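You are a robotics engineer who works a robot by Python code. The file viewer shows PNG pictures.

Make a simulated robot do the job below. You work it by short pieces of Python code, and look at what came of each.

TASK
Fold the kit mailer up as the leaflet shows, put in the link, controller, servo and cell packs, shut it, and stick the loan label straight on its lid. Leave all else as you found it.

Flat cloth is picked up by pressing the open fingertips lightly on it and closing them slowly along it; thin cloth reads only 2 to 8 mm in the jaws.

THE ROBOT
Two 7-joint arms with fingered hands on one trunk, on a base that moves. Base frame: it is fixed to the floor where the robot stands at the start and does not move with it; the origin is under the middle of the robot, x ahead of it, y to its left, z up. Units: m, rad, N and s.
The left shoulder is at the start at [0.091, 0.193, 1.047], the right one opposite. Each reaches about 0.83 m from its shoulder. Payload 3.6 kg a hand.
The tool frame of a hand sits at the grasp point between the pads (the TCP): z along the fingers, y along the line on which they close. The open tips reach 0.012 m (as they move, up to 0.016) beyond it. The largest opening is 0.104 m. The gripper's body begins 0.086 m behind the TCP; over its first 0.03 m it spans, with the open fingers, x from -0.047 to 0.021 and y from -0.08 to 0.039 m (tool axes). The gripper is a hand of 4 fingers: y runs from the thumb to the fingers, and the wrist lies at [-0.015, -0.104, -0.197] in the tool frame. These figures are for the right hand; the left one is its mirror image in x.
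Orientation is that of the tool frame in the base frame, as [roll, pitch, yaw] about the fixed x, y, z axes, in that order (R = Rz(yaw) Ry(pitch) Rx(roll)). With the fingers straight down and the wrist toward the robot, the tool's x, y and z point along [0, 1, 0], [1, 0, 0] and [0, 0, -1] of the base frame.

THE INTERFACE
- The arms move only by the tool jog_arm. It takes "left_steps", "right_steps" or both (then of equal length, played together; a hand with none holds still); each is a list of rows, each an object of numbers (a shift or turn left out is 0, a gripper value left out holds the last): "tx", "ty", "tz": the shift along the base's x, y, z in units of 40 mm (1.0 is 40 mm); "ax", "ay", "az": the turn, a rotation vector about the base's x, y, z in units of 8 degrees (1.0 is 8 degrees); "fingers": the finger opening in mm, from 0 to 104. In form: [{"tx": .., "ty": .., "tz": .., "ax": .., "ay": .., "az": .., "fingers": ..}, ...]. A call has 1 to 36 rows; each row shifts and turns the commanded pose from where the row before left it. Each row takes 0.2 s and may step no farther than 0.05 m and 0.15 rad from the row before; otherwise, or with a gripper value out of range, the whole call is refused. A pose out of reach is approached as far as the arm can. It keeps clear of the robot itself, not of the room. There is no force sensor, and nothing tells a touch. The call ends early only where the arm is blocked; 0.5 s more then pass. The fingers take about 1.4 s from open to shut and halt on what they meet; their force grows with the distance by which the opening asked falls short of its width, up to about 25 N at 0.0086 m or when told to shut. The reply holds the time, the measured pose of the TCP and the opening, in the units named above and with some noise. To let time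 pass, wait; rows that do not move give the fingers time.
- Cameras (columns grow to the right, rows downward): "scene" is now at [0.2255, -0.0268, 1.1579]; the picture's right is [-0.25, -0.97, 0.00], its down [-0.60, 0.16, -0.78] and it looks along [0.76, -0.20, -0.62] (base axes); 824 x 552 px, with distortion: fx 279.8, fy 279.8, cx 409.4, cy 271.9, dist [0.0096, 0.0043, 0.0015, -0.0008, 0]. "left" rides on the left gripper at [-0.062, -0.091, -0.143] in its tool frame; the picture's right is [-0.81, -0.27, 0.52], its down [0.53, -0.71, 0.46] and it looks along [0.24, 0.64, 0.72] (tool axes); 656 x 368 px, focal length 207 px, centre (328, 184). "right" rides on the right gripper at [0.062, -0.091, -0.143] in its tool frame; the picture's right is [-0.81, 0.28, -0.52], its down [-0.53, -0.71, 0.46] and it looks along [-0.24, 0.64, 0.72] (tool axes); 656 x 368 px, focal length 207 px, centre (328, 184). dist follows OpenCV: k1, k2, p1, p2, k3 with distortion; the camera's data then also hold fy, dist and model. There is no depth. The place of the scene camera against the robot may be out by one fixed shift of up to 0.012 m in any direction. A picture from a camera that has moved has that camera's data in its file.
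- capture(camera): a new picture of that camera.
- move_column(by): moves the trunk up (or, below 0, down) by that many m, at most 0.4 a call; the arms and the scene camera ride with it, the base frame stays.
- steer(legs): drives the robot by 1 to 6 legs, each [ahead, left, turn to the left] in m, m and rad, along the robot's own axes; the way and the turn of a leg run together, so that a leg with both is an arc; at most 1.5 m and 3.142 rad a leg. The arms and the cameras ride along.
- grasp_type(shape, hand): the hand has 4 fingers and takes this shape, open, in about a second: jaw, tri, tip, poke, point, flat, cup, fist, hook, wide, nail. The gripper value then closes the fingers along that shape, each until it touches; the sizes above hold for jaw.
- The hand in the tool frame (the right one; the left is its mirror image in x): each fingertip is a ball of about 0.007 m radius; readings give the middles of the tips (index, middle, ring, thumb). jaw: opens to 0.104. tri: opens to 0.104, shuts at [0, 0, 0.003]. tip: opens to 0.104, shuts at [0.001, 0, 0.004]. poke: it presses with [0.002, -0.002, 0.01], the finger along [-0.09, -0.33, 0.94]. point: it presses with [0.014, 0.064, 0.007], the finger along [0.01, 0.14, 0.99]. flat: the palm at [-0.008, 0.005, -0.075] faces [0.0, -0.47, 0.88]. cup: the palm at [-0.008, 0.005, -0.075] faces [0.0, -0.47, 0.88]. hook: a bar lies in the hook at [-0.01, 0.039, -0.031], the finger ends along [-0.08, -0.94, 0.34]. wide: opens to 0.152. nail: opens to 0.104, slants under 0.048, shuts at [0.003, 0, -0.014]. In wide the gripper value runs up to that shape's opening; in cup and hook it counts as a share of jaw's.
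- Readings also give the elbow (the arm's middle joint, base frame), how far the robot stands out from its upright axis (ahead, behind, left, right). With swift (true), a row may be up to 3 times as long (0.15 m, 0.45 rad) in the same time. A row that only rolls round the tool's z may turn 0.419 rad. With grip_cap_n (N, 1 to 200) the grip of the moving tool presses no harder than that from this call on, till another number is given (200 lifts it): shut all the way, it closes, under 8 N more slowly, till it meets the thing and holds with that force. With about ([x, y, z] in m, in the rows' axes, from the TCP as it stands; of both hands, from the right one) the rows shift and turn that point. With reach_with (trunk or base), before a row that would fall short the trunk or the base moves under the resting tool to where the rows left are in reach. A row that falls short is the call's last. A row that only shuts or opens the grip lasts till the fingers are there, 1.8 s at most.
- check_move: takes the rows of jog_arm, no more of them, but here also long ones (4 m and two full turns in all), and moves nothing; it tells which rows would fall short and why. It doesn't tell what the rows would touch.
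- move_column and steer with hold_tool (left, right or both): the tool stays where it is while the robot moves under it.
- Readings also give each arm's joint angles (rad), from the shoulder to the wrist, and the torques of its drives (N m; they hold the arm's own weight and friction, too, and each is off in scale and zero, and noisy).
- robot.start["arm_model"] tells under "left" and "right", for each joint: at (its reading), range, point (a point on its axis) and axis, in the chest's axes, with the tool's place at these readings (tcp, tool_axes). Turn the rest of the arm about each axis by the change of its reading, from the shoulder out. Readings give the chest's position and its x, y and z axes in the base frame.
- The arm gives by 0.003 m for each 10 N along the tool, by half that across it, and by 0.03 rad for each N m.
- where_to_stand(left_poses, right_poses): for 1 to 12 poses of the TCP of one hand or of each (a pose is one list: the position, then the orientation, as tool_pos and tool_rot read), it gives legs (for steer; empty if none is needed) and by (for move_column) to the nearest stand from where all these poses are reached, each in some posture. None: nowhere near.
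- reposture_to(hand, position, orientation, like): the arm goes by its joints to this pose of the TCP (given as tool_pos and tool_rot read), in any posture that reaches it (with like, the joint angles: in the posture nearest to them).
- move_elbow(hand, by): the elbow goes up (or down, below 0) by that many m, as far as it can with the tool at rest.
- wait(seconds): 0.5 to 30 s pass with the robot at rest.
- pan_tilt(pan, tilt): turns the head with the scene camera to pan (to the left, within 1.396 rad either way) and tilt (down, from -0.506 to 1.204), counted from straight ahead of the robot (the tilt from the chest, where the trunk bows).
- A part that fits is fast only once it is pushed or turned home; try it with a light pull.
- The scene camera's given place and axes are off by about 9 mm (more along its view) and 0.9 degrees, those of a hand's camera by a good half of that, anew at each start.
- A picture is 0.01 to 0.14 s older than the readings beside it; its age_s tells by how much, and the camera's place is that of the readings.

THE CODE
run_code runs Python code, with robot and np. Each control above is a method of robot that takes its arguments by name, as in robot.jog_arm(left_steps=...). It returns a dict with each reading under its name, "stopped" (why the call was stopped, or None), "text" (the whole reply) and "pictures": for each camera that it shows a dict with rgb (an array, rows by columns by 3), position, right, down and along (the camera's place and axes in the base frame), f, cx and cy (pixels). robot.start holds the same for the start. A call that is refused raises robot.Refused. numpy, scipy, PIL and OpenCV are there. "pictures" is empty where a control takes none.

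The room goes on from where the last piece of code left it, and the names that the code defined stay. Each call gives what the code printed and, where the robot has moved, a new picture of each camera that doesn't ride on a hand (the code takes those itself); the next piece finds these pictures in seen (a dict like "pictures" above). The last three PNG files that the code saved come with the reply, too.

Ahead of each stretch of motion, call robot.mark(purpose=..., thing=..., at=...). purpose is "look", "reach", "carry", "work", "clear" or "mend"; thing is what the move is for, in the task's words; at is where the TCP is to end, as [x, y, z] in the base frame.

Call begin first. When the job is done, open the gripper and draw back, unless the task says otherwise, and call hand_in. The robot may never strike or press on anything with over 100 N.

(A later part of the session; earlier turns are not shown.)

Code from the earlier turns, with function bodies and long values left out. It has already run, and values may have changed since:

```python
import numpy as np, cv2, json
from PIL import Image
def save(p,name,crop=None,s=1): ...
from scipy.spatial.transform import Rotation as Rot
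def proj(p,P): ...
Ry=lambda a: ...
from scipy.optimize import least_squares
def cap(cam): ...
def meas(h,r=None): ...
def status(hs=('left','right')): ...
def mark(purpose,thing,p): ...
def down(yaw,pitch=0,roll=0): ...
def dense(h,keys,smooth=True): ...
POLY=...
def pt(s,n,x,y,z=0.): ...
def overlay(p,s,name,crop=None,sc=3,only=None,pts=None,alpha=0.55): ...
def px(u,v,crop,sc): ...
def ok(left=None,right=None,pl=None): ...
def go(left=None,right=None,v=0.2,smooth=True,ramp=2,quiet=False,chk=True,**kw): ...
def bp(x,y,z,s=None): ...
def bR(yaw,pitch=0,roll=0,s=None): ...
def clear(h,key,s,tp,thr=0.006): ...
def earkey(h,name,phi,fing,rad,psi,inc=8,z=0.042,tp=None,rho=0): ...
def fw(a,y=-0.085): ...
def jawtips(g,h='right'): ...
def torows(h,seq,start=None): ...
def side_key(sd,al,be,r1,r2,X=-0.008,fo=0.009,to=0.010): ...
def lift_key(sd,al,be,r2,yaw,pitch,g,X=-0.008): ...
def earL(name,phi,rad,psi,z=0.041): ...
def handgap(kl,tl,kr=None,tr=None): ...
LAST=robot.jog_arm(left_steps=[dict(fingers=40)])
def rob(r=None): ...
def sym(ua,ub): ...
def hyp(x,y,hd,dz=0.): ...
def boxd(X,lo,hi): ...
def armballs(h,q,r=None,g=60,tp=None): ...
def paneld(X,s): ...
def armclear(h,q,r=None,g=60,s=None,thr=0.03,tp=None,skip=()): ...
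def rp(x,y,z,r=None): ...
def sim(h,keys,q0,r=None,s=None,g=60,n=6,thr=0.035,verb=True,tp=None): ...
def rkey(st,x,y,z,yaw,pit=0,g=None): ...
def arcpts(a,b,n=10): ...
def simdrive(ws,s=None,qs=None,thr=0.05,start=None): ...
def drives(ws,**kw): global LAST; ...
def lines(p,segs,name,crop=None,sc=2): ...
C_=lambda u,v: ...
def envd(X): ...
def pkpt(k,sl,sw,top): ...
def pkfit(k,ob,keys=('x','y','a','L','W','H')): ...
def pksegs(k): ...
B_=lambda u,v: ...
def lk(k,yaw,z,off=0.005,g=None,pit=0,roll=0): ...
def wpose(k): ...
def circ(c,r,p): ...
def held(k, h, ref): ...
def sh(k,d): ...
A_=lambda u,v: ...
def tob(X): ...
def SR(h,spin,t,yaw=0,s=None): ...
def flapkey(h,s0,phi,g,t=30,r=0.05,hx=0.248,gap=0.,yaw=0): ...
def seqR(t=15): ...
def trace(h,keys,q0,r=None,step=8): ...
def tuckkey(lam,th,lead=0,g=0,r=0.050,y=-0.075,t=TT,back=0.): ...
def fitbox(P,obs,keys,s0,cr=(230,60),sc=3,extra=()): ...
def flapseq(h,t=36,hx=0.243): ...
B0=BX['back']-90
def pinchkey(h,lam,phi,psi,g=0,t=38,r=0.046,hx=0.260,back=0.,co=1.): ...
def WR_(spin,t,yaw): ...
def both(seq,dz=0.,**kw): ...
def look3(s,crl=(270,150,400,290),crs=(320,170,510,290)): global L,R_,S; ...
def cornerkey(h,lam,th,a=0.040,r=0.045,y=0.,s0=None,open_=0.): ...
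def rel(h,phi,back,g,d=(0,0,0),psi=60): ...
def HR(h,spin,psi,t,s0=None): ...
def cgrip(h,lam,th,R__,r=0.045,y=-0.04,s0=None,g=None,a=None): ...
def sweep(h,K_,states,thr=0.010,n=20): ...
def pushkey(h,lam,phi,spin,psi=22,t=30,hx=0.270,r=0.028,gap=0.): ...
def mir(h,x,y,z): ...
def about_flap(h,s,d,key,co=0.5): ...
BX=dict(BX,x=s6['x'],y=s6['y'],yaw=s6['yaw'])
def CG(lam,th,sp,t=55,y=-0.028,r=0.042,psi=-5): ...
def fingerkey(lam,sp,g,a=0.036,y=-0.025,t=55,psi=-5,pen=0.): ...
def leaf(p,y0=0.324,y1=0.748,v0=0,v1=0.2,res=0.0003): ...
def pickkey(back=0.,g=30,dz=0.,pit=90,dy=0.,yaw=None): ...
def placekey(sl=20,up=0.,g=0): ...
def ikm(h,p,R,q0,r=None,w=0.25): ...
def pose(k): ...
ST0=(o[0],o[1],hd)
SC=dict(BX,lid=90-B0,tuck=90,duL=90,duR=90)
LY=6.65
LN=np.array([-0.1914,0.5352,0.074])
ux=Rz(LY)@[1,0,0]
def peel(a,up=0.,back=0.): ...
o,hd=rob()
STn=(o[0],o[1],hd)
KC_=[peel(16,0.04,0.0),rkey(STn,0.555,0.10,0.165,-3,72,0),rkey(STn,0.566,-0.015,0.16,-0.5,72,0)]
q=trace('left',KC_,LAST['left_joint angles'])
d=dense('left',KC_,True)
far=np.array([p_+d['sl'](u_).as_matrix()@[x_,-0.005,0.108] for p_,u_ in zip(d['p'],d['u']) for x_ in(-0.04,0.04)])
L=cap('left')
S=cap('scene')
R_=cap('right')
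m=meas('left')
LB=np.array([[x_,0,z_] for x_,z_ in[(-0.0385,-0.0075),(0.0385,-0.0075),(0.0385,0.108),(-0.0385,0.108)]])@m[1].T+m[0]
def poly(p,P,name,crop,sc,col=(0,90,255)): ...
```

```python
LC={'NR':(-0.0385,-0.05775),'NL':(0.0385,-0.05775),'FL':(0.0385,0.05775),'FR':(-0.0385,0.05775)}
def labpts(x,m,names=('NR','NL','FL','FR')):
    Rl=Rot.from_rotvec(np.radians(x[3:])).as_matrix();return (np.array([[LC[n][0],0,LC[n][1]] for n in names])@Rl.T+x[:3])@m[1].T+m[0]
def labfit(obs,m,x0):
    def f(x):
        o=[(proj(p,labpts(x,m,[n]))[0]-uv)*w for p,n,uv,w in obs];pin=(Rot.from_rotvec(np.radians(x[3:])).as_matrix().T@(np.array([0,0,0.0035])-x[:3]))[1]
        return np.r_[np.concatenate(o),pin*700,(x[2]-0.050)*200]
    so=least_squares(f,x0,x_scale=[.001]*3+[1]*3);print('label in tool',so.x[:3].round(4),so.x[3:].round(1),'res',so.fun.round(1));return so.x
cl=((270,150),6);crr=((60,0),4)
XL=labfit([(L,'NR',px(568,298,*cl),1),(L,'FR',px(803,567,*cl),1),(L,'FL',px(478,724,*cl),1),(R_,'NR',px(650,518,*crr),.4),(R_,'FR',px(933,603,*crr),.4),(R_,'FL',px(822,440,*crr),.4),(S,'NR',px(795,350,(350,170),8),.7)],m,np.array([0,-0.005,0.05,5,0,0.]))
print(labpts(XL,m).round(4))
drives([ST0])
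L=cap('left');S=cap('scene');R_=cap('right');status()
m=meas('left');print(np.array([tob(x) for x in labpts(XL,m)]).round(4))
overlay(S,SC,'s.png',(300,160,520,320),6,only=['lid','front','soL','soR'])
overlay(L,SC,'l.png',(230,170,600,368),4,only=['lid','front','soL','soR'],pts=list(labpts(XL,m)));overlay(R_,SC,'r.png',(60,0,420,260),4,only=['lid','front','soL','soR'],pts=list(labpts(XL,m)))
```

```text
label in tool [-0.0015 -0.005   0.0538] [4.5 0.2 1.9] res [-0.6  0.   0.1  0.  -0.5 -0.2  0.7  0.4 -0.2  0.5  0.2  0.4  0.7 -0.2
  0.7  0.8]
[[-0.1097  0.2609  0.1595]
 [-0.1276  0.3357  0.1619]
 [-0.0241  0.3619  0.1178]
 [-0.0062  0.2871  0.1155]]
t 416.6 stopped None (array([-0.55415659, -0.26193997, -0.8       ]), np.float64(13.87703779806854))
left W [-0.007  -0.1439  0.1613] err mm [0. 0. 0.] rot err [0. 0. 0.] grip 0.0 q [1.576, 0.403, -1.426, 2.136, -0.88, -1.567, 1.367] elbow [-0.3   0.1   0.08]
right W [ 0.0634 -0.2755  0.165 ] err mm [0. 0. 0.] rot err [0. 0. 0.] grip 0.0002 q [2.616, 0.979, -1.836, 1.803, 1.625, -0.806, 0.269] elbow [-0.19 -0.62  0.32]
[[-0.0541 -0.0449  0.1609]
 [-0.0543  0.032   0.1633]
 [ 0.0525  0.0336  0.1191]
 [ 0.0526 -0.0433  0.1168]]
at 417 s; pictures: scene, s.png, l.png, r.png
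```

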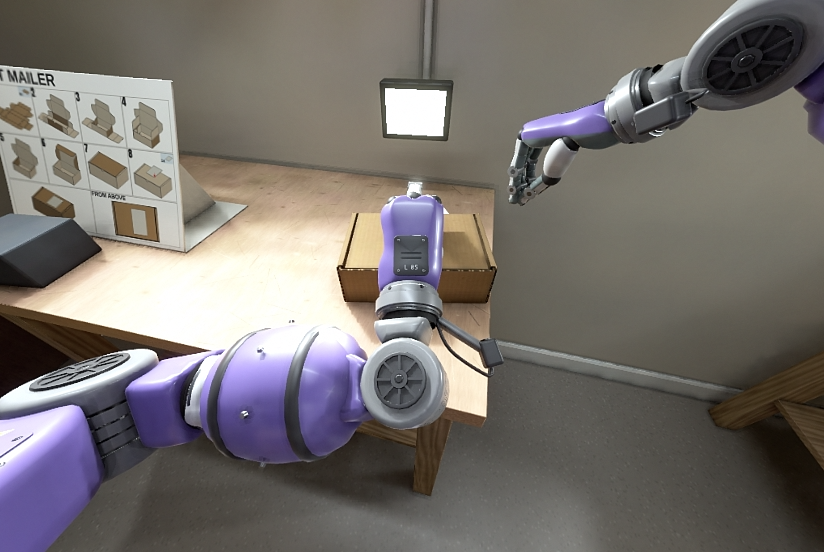

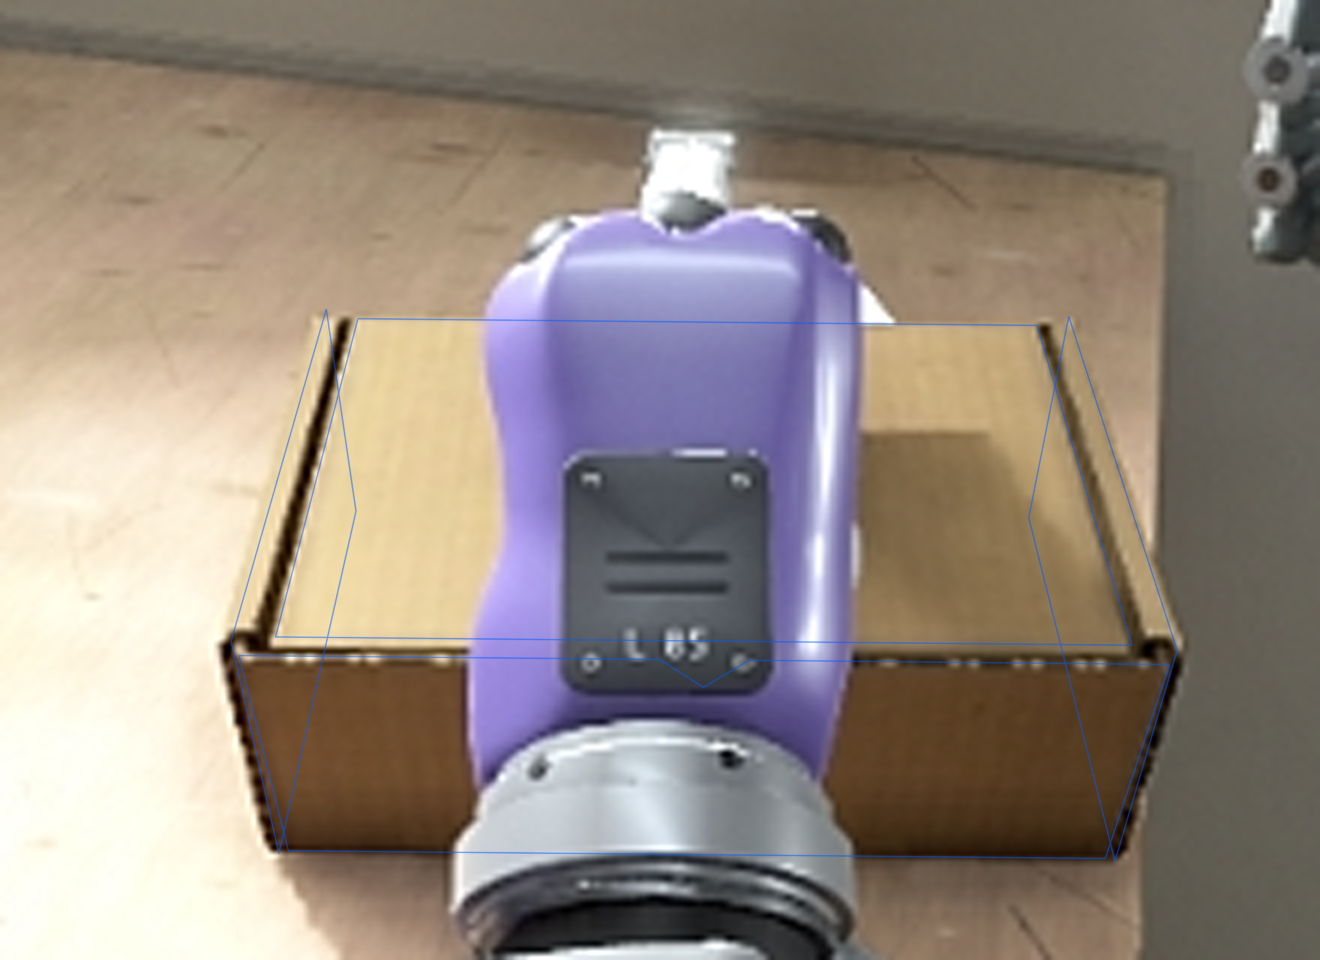

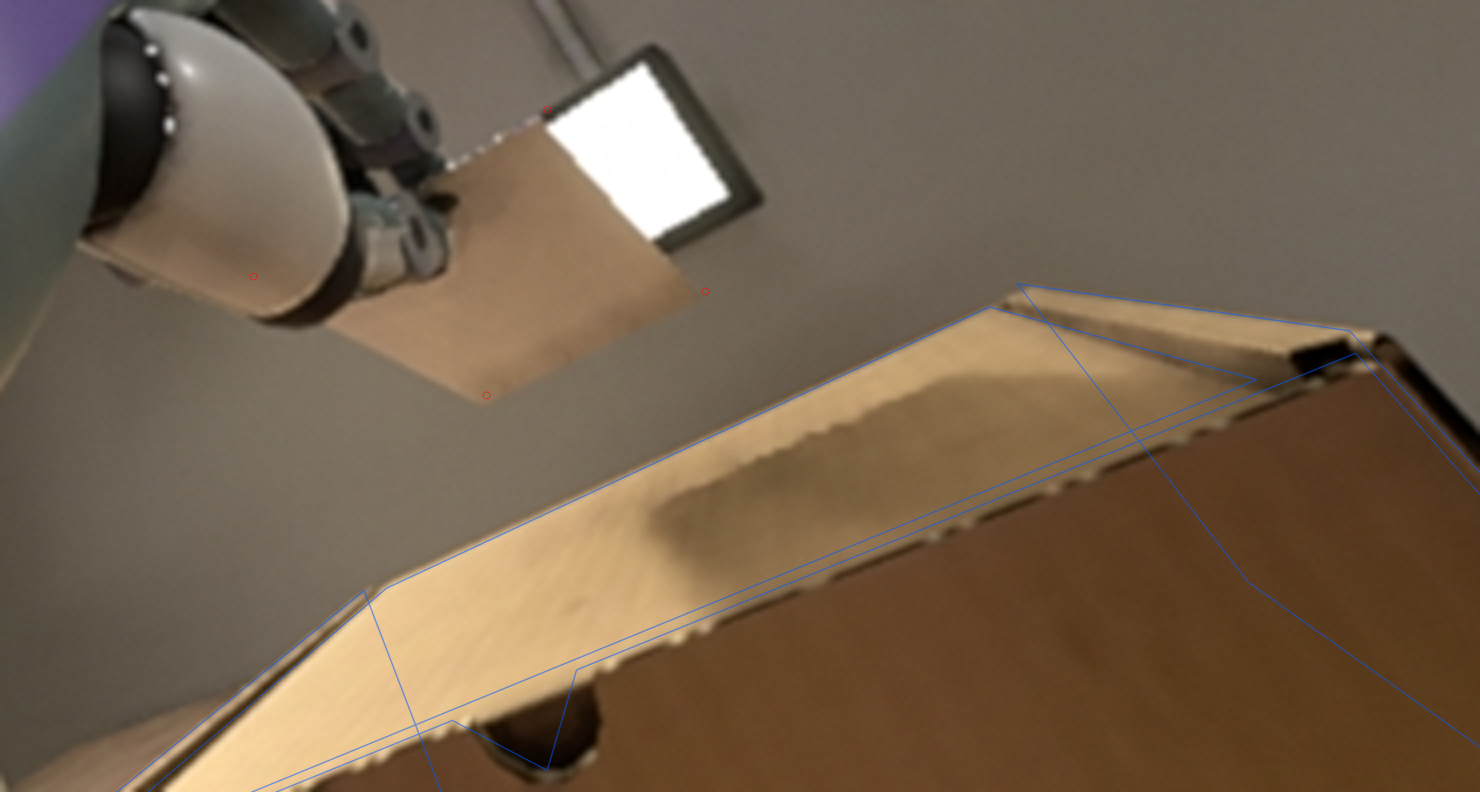

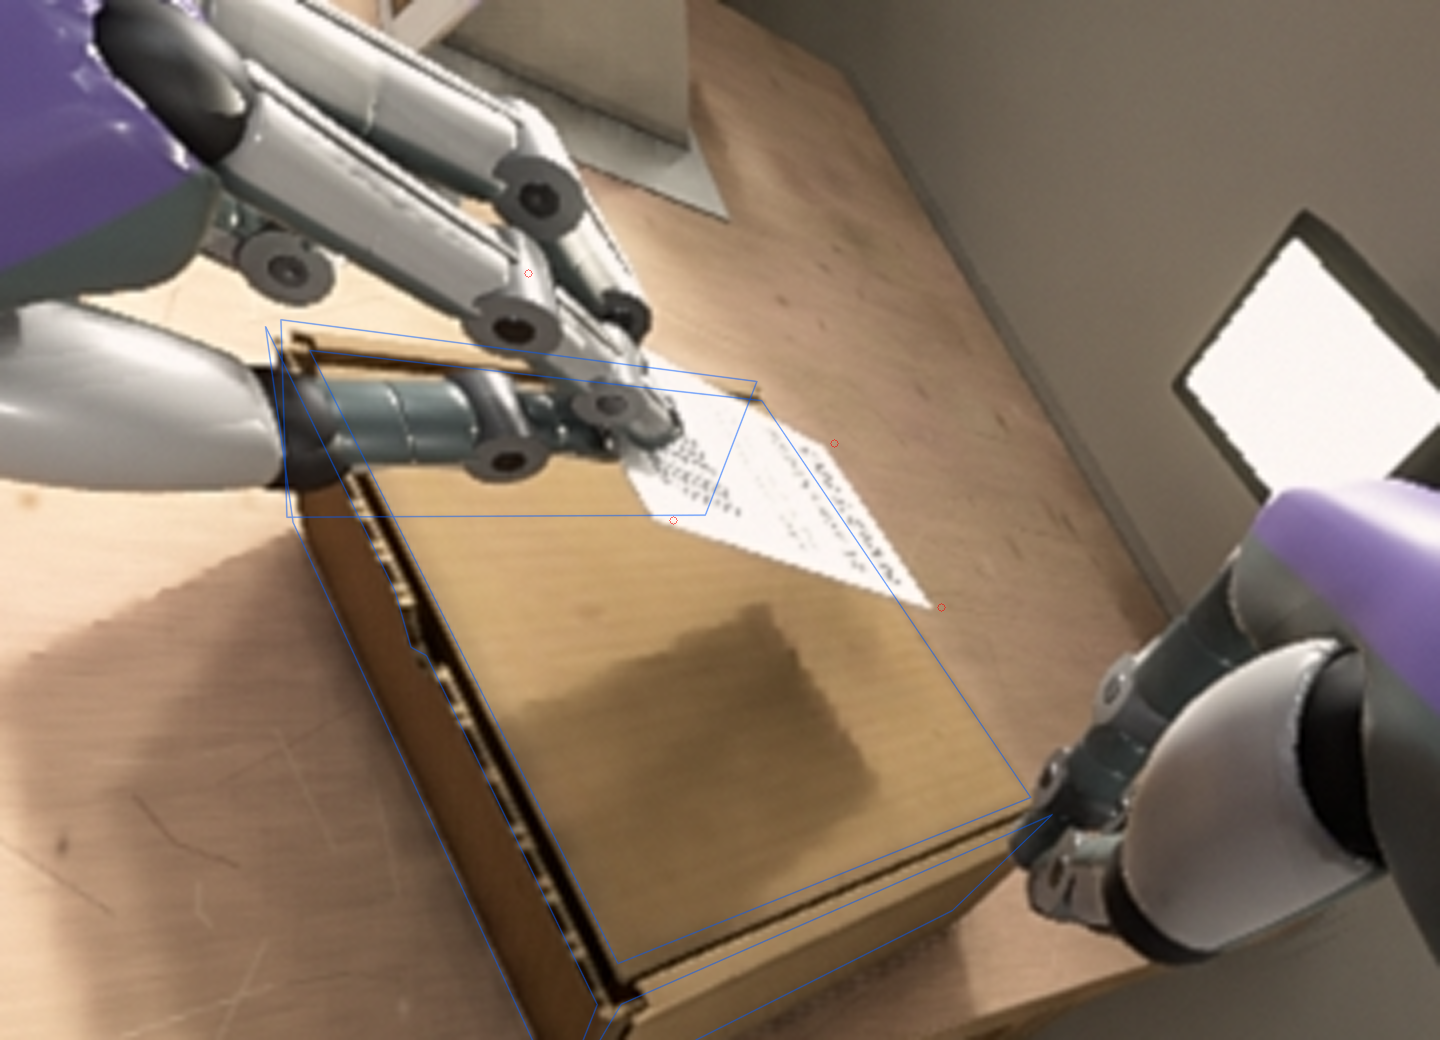

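```python
obs=[('front',-0.077,0.1175,273,850),('front',-0.077,-0.1175,1121,858),('front',-0.156,0.1145,238,656),('front',-0.156,-0.1145,1172,664),('lid',0.155,0.108,351,320),('lid',0.155,-0.108,1037,326)]
s8=fitbox(S,obs,['x','y','yaw'],SC,(300,160),6)
BX=dict(BX,x=s8['x'],y=s8['y'],yaw=(s8['yaw']+BX['yaw'])/2);SC=dict(BX,lid=90-B0,tuck=90,duL=90,duR=90)
XL2=XL.copy();XL2[2]-=0.0015;XL2[4]=0.0
ZL=0.0810
def laykey(sl,up=0.,g=0,dx=0.,dy=0.):
    Rl=Rot.from_rotvec(np.radians(XL2[3:])).as_matrix();R__=bR(0,90-sl)@Rl.T
    far=XL2[:3]+Rl@[0,0,0.05775]
    return (bp(0.059+dx,-0.0195+dy,ZL+up)-R__@far,R__,g)
def pinkey(x,y,z,yaw=58,pit=8,g=0,roll=0):
    R__=bR(yaw,pit,0)@Ry(roll);tp=np.array([[0.0065,0.005,0.004],[-0.0097,0.003,0.0045]]);return (bp(x,y,z+0.007)-R__@tp.mean(0),R__,g)
tpL=np.array(LAST['left_fingertips'])
for sl in(18,20,23):
    k=laykey(sl);print(sl,tob(k[0]).round(3),clear('left',k,SC,tpL,0.025),clear('left',k,SC,jawtips(22,'left'),0.025));sim('left',[k],LAST['left_joint angles'],g=0,thr=0.05)
    print([ (yw,handgap(k,tpL,pinkey(0.045,-0.0195,0.083,yw),jawtips(0))) for yw in(35,50,60,75,90)])
for yw in(60,75,90): trace('right',[pinkey(0.045,-0.0195,0.11,yw),pinkey(0.045,-0.0195,0.081,yw),pinkey(-0.05,-0.0195,0.081,yw)],LAST['right_joint angles'])
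```

```text
fit {'x': 0.0406, 'y': -0.1279, 'yaw': 13.3351} res [0.7, 0.4, -0.8, 0.0, 0.1, 0.2, -0.4, -0.0, 0.3, -0.1, 0.2, -0.2]
18 [-0.046 -0.018  0.116] ['front:T3 14', 'lid:T3 15', 'tuck:T3 15', 'TABLE:wrist 17'] ['front:T3 2', 'lid:T2 3', 'tuck:T2 3', 'TABLE:wrist 17']
[ 0.    -0.156  0.116] q [ 1.51  0.35 -1.51  1.97 -1.07 -1.55  1.54] err 0.000 el [-0.3   0.08  0.06] {'table:egg': 25, 'table:wrist': 17}
[(35, 0.032), (50, 0.04), (60, 0.046), (75, 0.056), (90, 0.062)]
20 [-0.044 -0.018  0.119] ['front:T3 19', 'lid:T3 20', 'tuck:T3 20'] ['front:T3 7', 'lid:T2 8', 'tuck:T2 8']
[ 0.002 -0.155  0.119] q [ 1.52  0.35 -1.49  1.99 -1.02 -1.55  1.51] err 0.000 el [-0.3   0.08  0.06] {'table:egg': 24}
[(35, 0.03), (50, 0.038), (60, 0.044), (75, 0.054), (90, 0.061)]
23 [-0.042 -0.018  0.125] [] ['front:T3 14', 'lid:T2 14', 'tuck:T2 15']
[ 0.004 -0.155  0.125] q [ 1.53  0.35 -1.46  2.02 -0.94 -1.56  1.46] err 0.000 el [-0.3   0.08  0.06] {'table:egg': 34}
[(35, 0.026), (50, 0.034), (60, 0.041), (75, 0.051), (90, 0.058)]
err 0.000 maxstep 0.18 min|q6| 0.70 elbow-table 0.289 qmin [ 2.3  0.5 -1.8  1.3  1.6 -0.9 -0.4] qmax [ 2.6  1.  -1.7  1.8  2.  -0.7  0.3] end [ 2.4  0.8 -1.8  1.8  1.7 -0.7 -0. ]
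err 0.000 maxstep 0.22 min|q6| 0.79 elbow-table 0.261 qmin [ 2.2  0.5 -1.8  1.1  1.6 -1.1 -0.8] qmax [ 2.6  1.  -1.5  1.8  2.1 -0.8  0.3] end [ 2.3  0.7 -1.6  1.7  2.  -0.9 -0.5]
err 0.000 maxstep 0.30 min|q6| 0.80 elbow-table 0.230 qmin [ 2.2  0.3 -1.8  0.7  1.6 -1.4 -1.2] qmax [ 2.6  1.  -1.5  1.8  2.3 -0.8  0.3] end [ 2.2  0.6 -1.5  1.5  2.2 -1.1 -0.9]
at 417 s; pictures: none, as the robot has not moved
```

```python
kl=laykey(20,0.007);kr=[pinkey(0.03,-0.075,0.14,48),pinkey(0.046,-0.0195,0.118,55)]
mark('carry','loan label',laykey(20)[0])
go(left=[kl],right=kr,v=0.14,ramp=3)
L=cap('left');S=cap('scene');R_=cap('right')
m=meas('left');print(np.array([tob(x) for x in labpts(XL2,m)]).round(4))
TG=np.array([bp(x,-0.0195+y,ZL) for x,y in[(-0.0565,-0.0385),(-0.0565,0.0385),(0.059,0.0385),(0.059,-0.0385)]])
LID=np.array([pt(SC,'lid',a,b,-0.0015) for a,b in POLY['lid']])
poly(S,[TG,LID],'s.png',(320,160,520,300),7);poly(L,[TG,LID],'l.png',(230,150,600,368),4);poly(R_,[TG,LID],'r.png',(80,60,480,368),3)
```

```text
t 419.8 rows 9
left W [ 0.0016 -0.1505  0.1254] err mm [ 0.   4.9 -1. ] rot err [ 0.2 -0.1 -0. ] grip 0.0 q [1.513, 0.363, -1.492, 1.993, -1.019, -1.548, 1.508] elbow [-0.31  0.08  0.06]
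right W [ 0.086  -0.1395  0.1272] err mm [-0.7  0.5 -1.5] rot err [0.3 0.  0. ] grip 0.0002 q [2.372, 0.559, -1.702, 1.353, 1.899, -0.799, -0.234] elbow [-0.12 -0.5   0.3 ]
[[-0.0484 -0.0532  0.1263]
 [-0.0484  0.0238  0.1266]
 [ 0.0603  0.0239  0.0874]
 [ 0.0602 -0.0531  0.0871]]
at 420 s; pictures: scene, s.png, l.png, r.png
```

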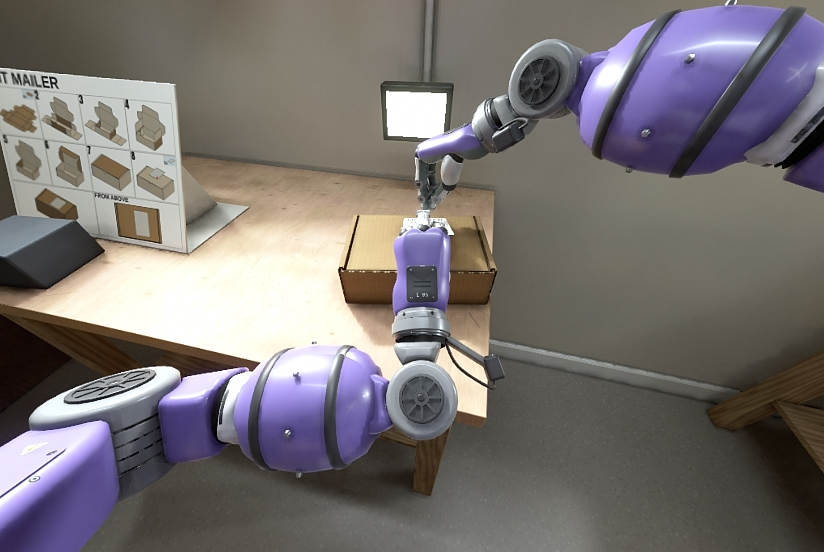

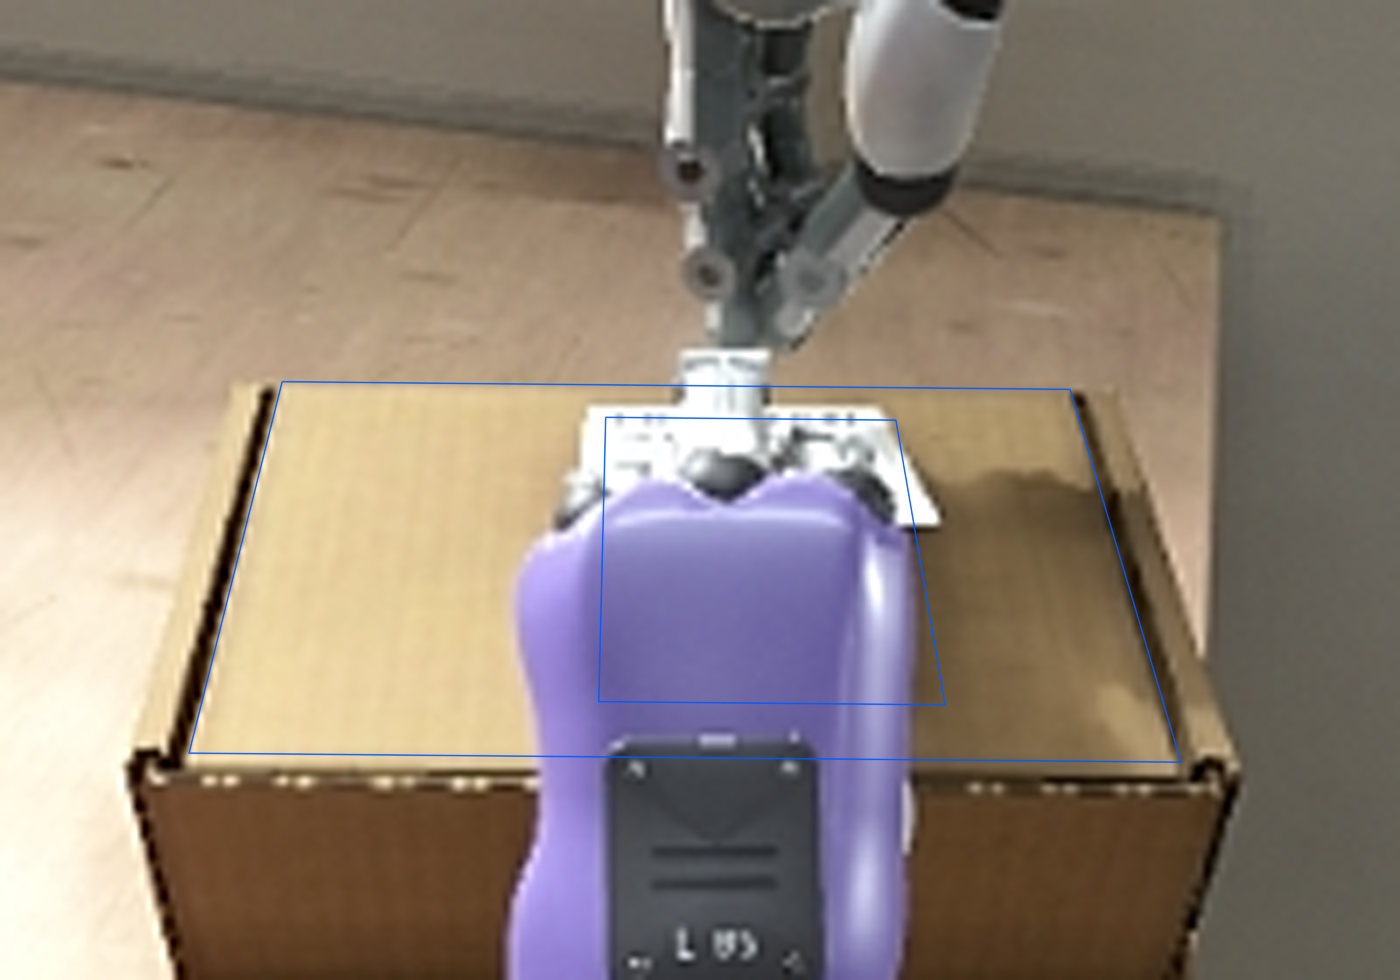

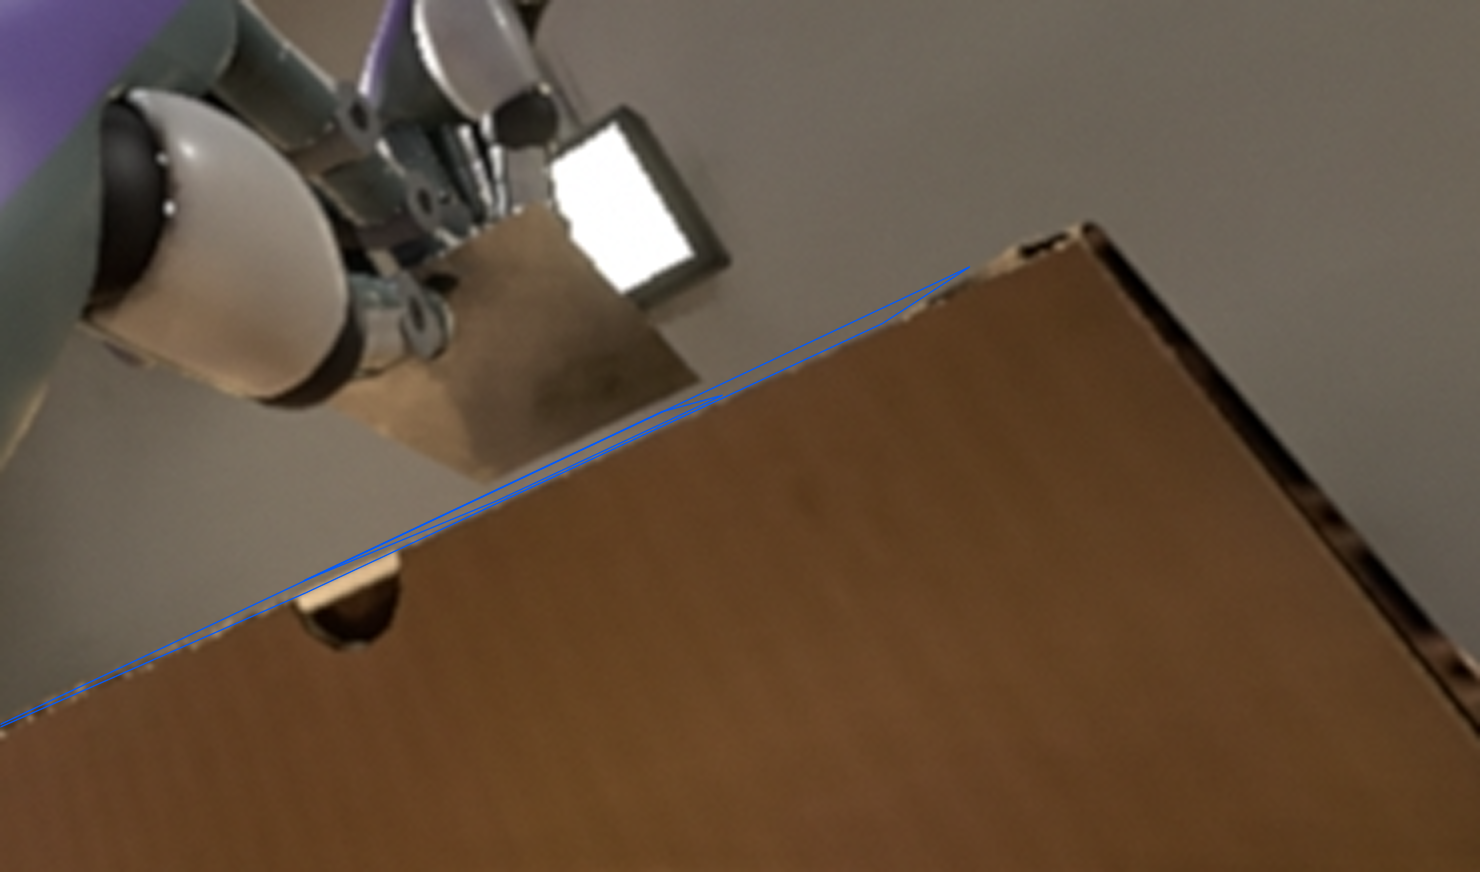

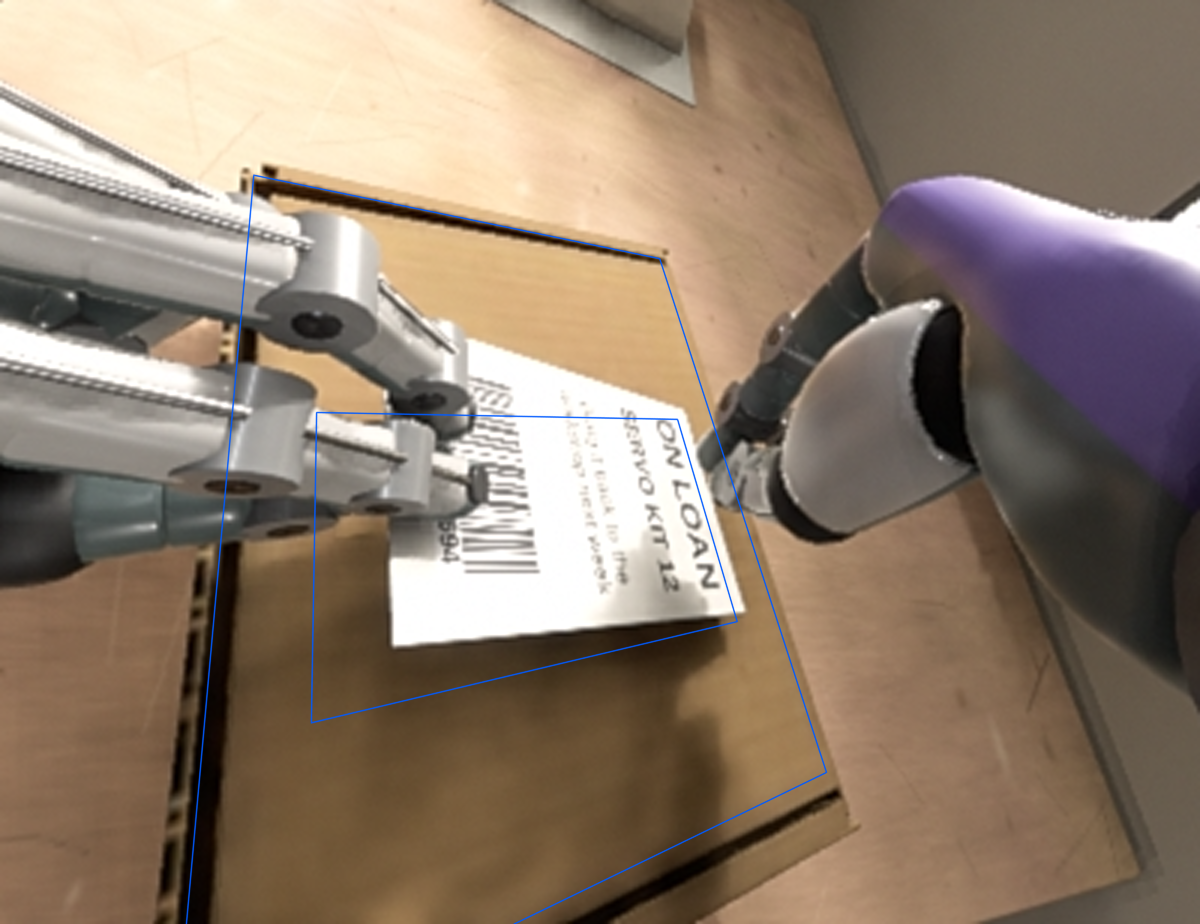

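```python
print(LAST['text'].split('\n')[0],LAST['stopped'],LAST['left_joint torques'])
go(left=[laykey(20,0.004,dy=-0.002),laykey(20,-0.001,dy=-0.002)],v=0.02,ramp=1)
L=cap('left');S=cap('scene');R_=cap('right')
m=meas('left');print(np.array([tob(x) for x in labpts(XL2,m)]).round(4))
poly(S,[TG,LID],'s.png',(320,160,520,300),7);poly(L,[TG,LID],'l.png',(280,170,500,320),6);poly(R_,[TG,LID],'r.png',(130,100,400,340),5)
```

```text
time: 419.8 None [17.27, -0.54, 4.42, 3.95, -1.16, -0.07, 0.12]
t 421.0 rows 4
left W [ 0.0016 -0.1541  0.1175] err mm [-0.5  3.2 -0.9] rot err [ 0.2 -0.1 -0.1] grip 0.0 q [1.499, 0.354, -1.499, 1.97, -1.037, -1.546, 1.524] elbow [-0.31  0.08  0.06]
[[-0.0494 -0.0567  0.1184]
 [-0.0492  0.0203  0.1187]
 [ 0.0595  0.0201  0.0795]
 [ 0.0593 -0.0569  0.0792]]
at 421 s; pictures: scene, s.png, l.png, r.png
```

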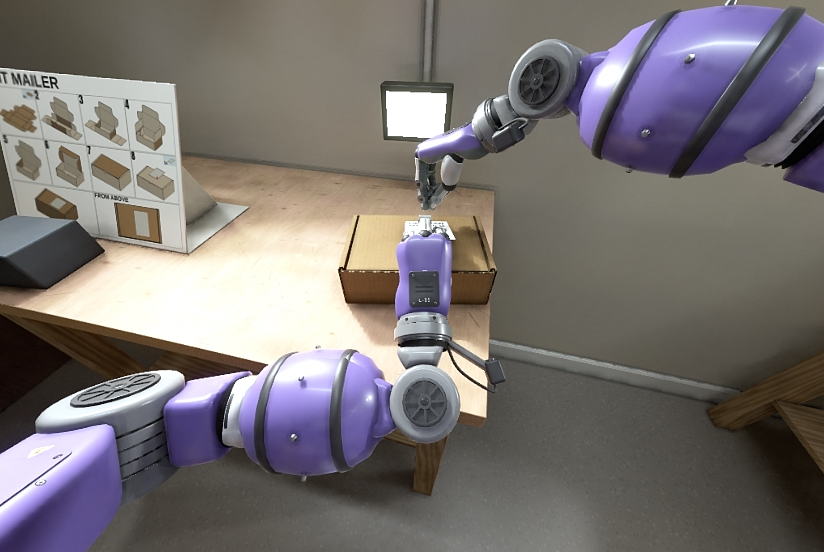

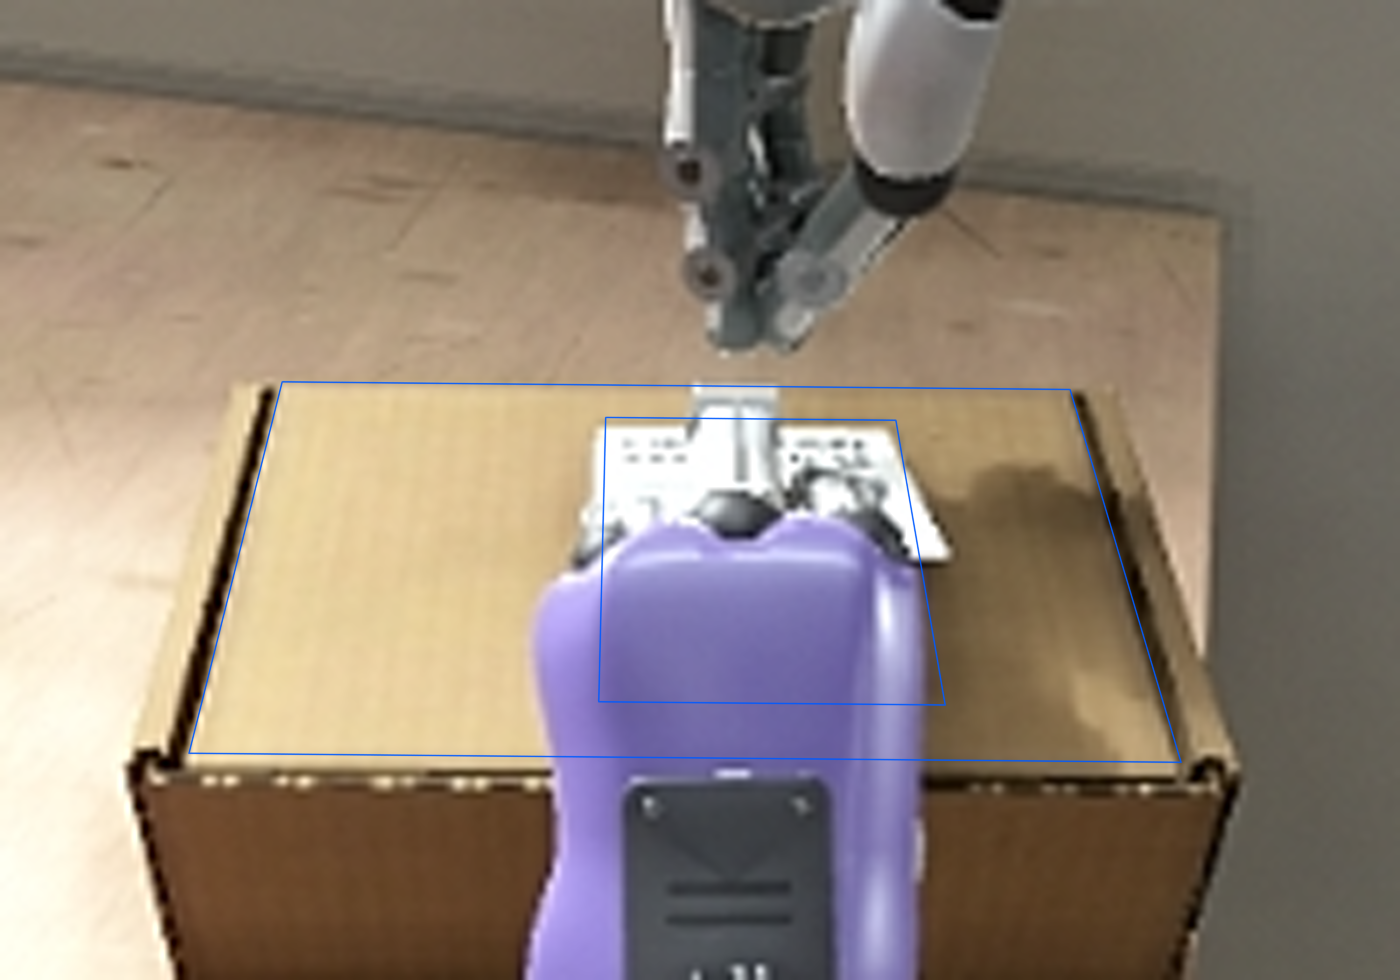

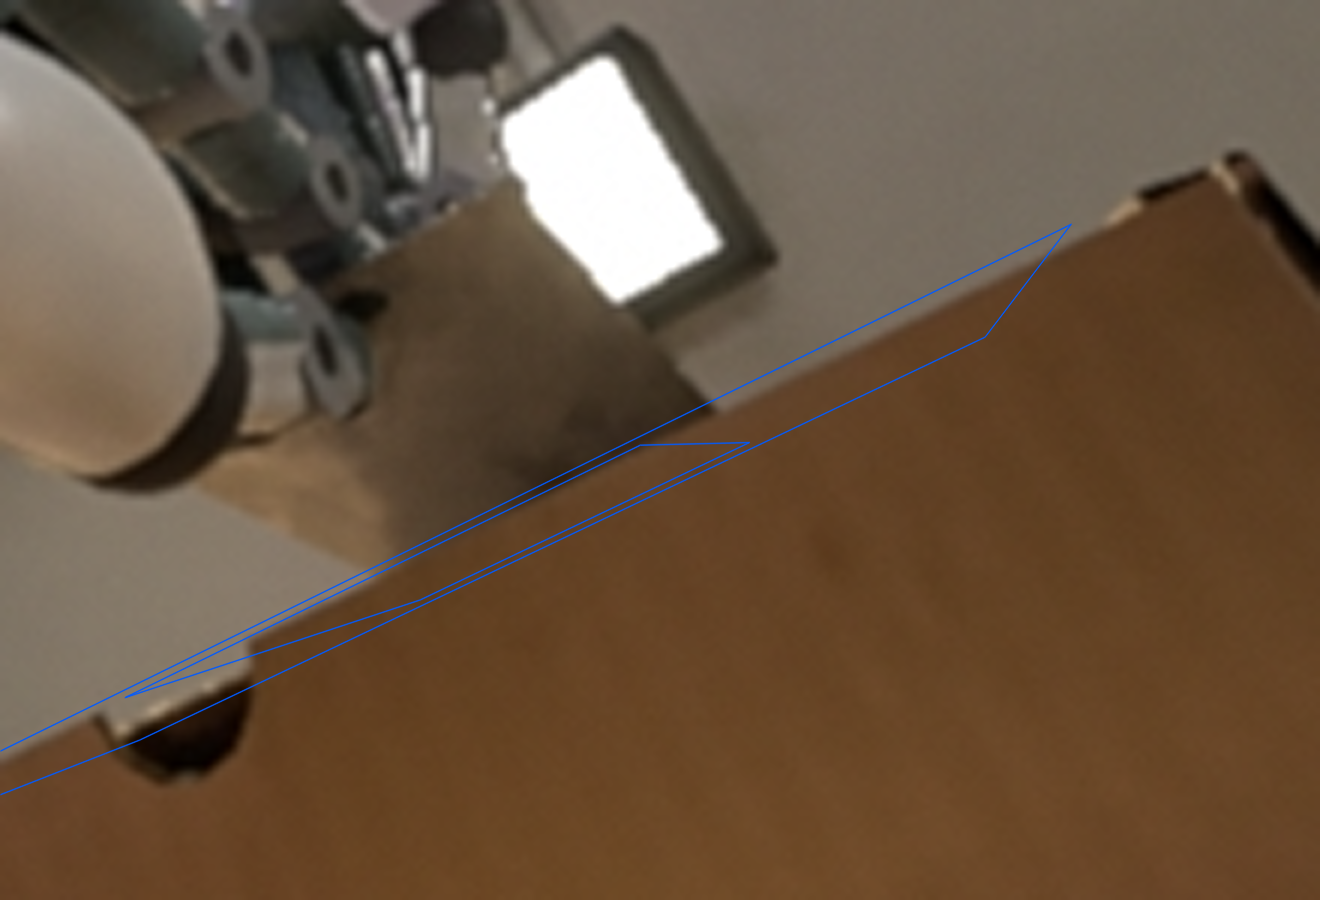

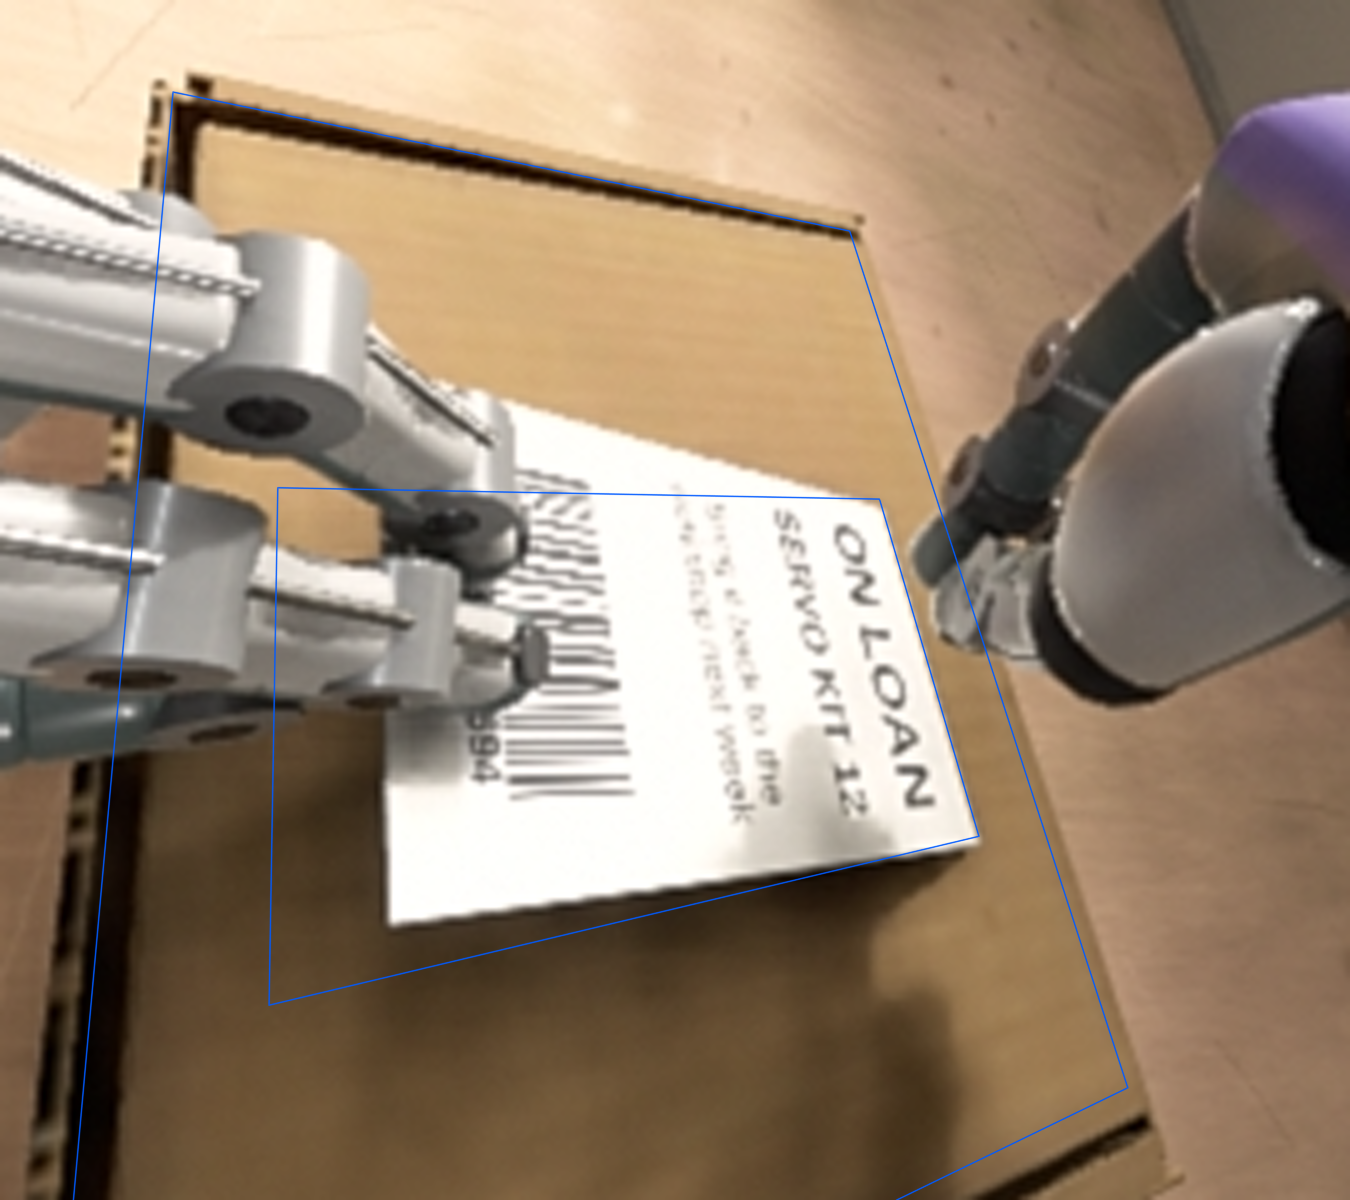

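```python
kl=laykey(20,-0.003,dx=0.003,dy=-0.0025);kr=pinkey(0.049,-0.0195,0.0848,55)
mark('work','loan label',kr[0])
go(left=[kl],right=[kr],v=0.05,ramp=2)
L=cap('left');S=cap('scene');R_=cap('right');print(LAST['left_fingertips'],LAST['right_fingertips'])
poly(S,[TG],'s.png',(320,160,520,300),7);poly(L,[TG],'l.png',(280,170,500,320),6);poly(R_,[TG],'r.png',(100,100,400,340),5)
```

```text
t 422.6 rows 6
left W [ 0.0039 -0.1546  0.1136] err mm [-1.2  2.6 -2.8] rot err [ 0.3 -0.1  0.1] grip 0.0 q [1.497, 0.354, -1.497, 1.955, -1.038, -1.536, 1.536] elbow [-0.31  0.08  0.06]
right W [ 0.089  -0.1391  0.0995] err mm [-0.7  0.1  4. ] rot err [ 0.6 -0.1 -0.1] grip 0.0002 q [2.313, 0.557, -1.7, 1.346, 1.869, -0.756, -0.25] elbow [-0.12 -0.5   0.29]
[[-0.0094, 0.0042, 0.0048], [0.0086, 0.0055, 0.0033], [0.0246, -0.0035, -0.0661], [0.0001, -0.0063, 0.0029]] [[0.0067, 0.005, 0.0043], [-0.011, 0.0021, 0.0024], [-0.0286, 0.0035, -0.0001], [0.0001, -0.0011, 0.002]]
at 423 s; pictures: scene, s.png, l.png, r.png
```

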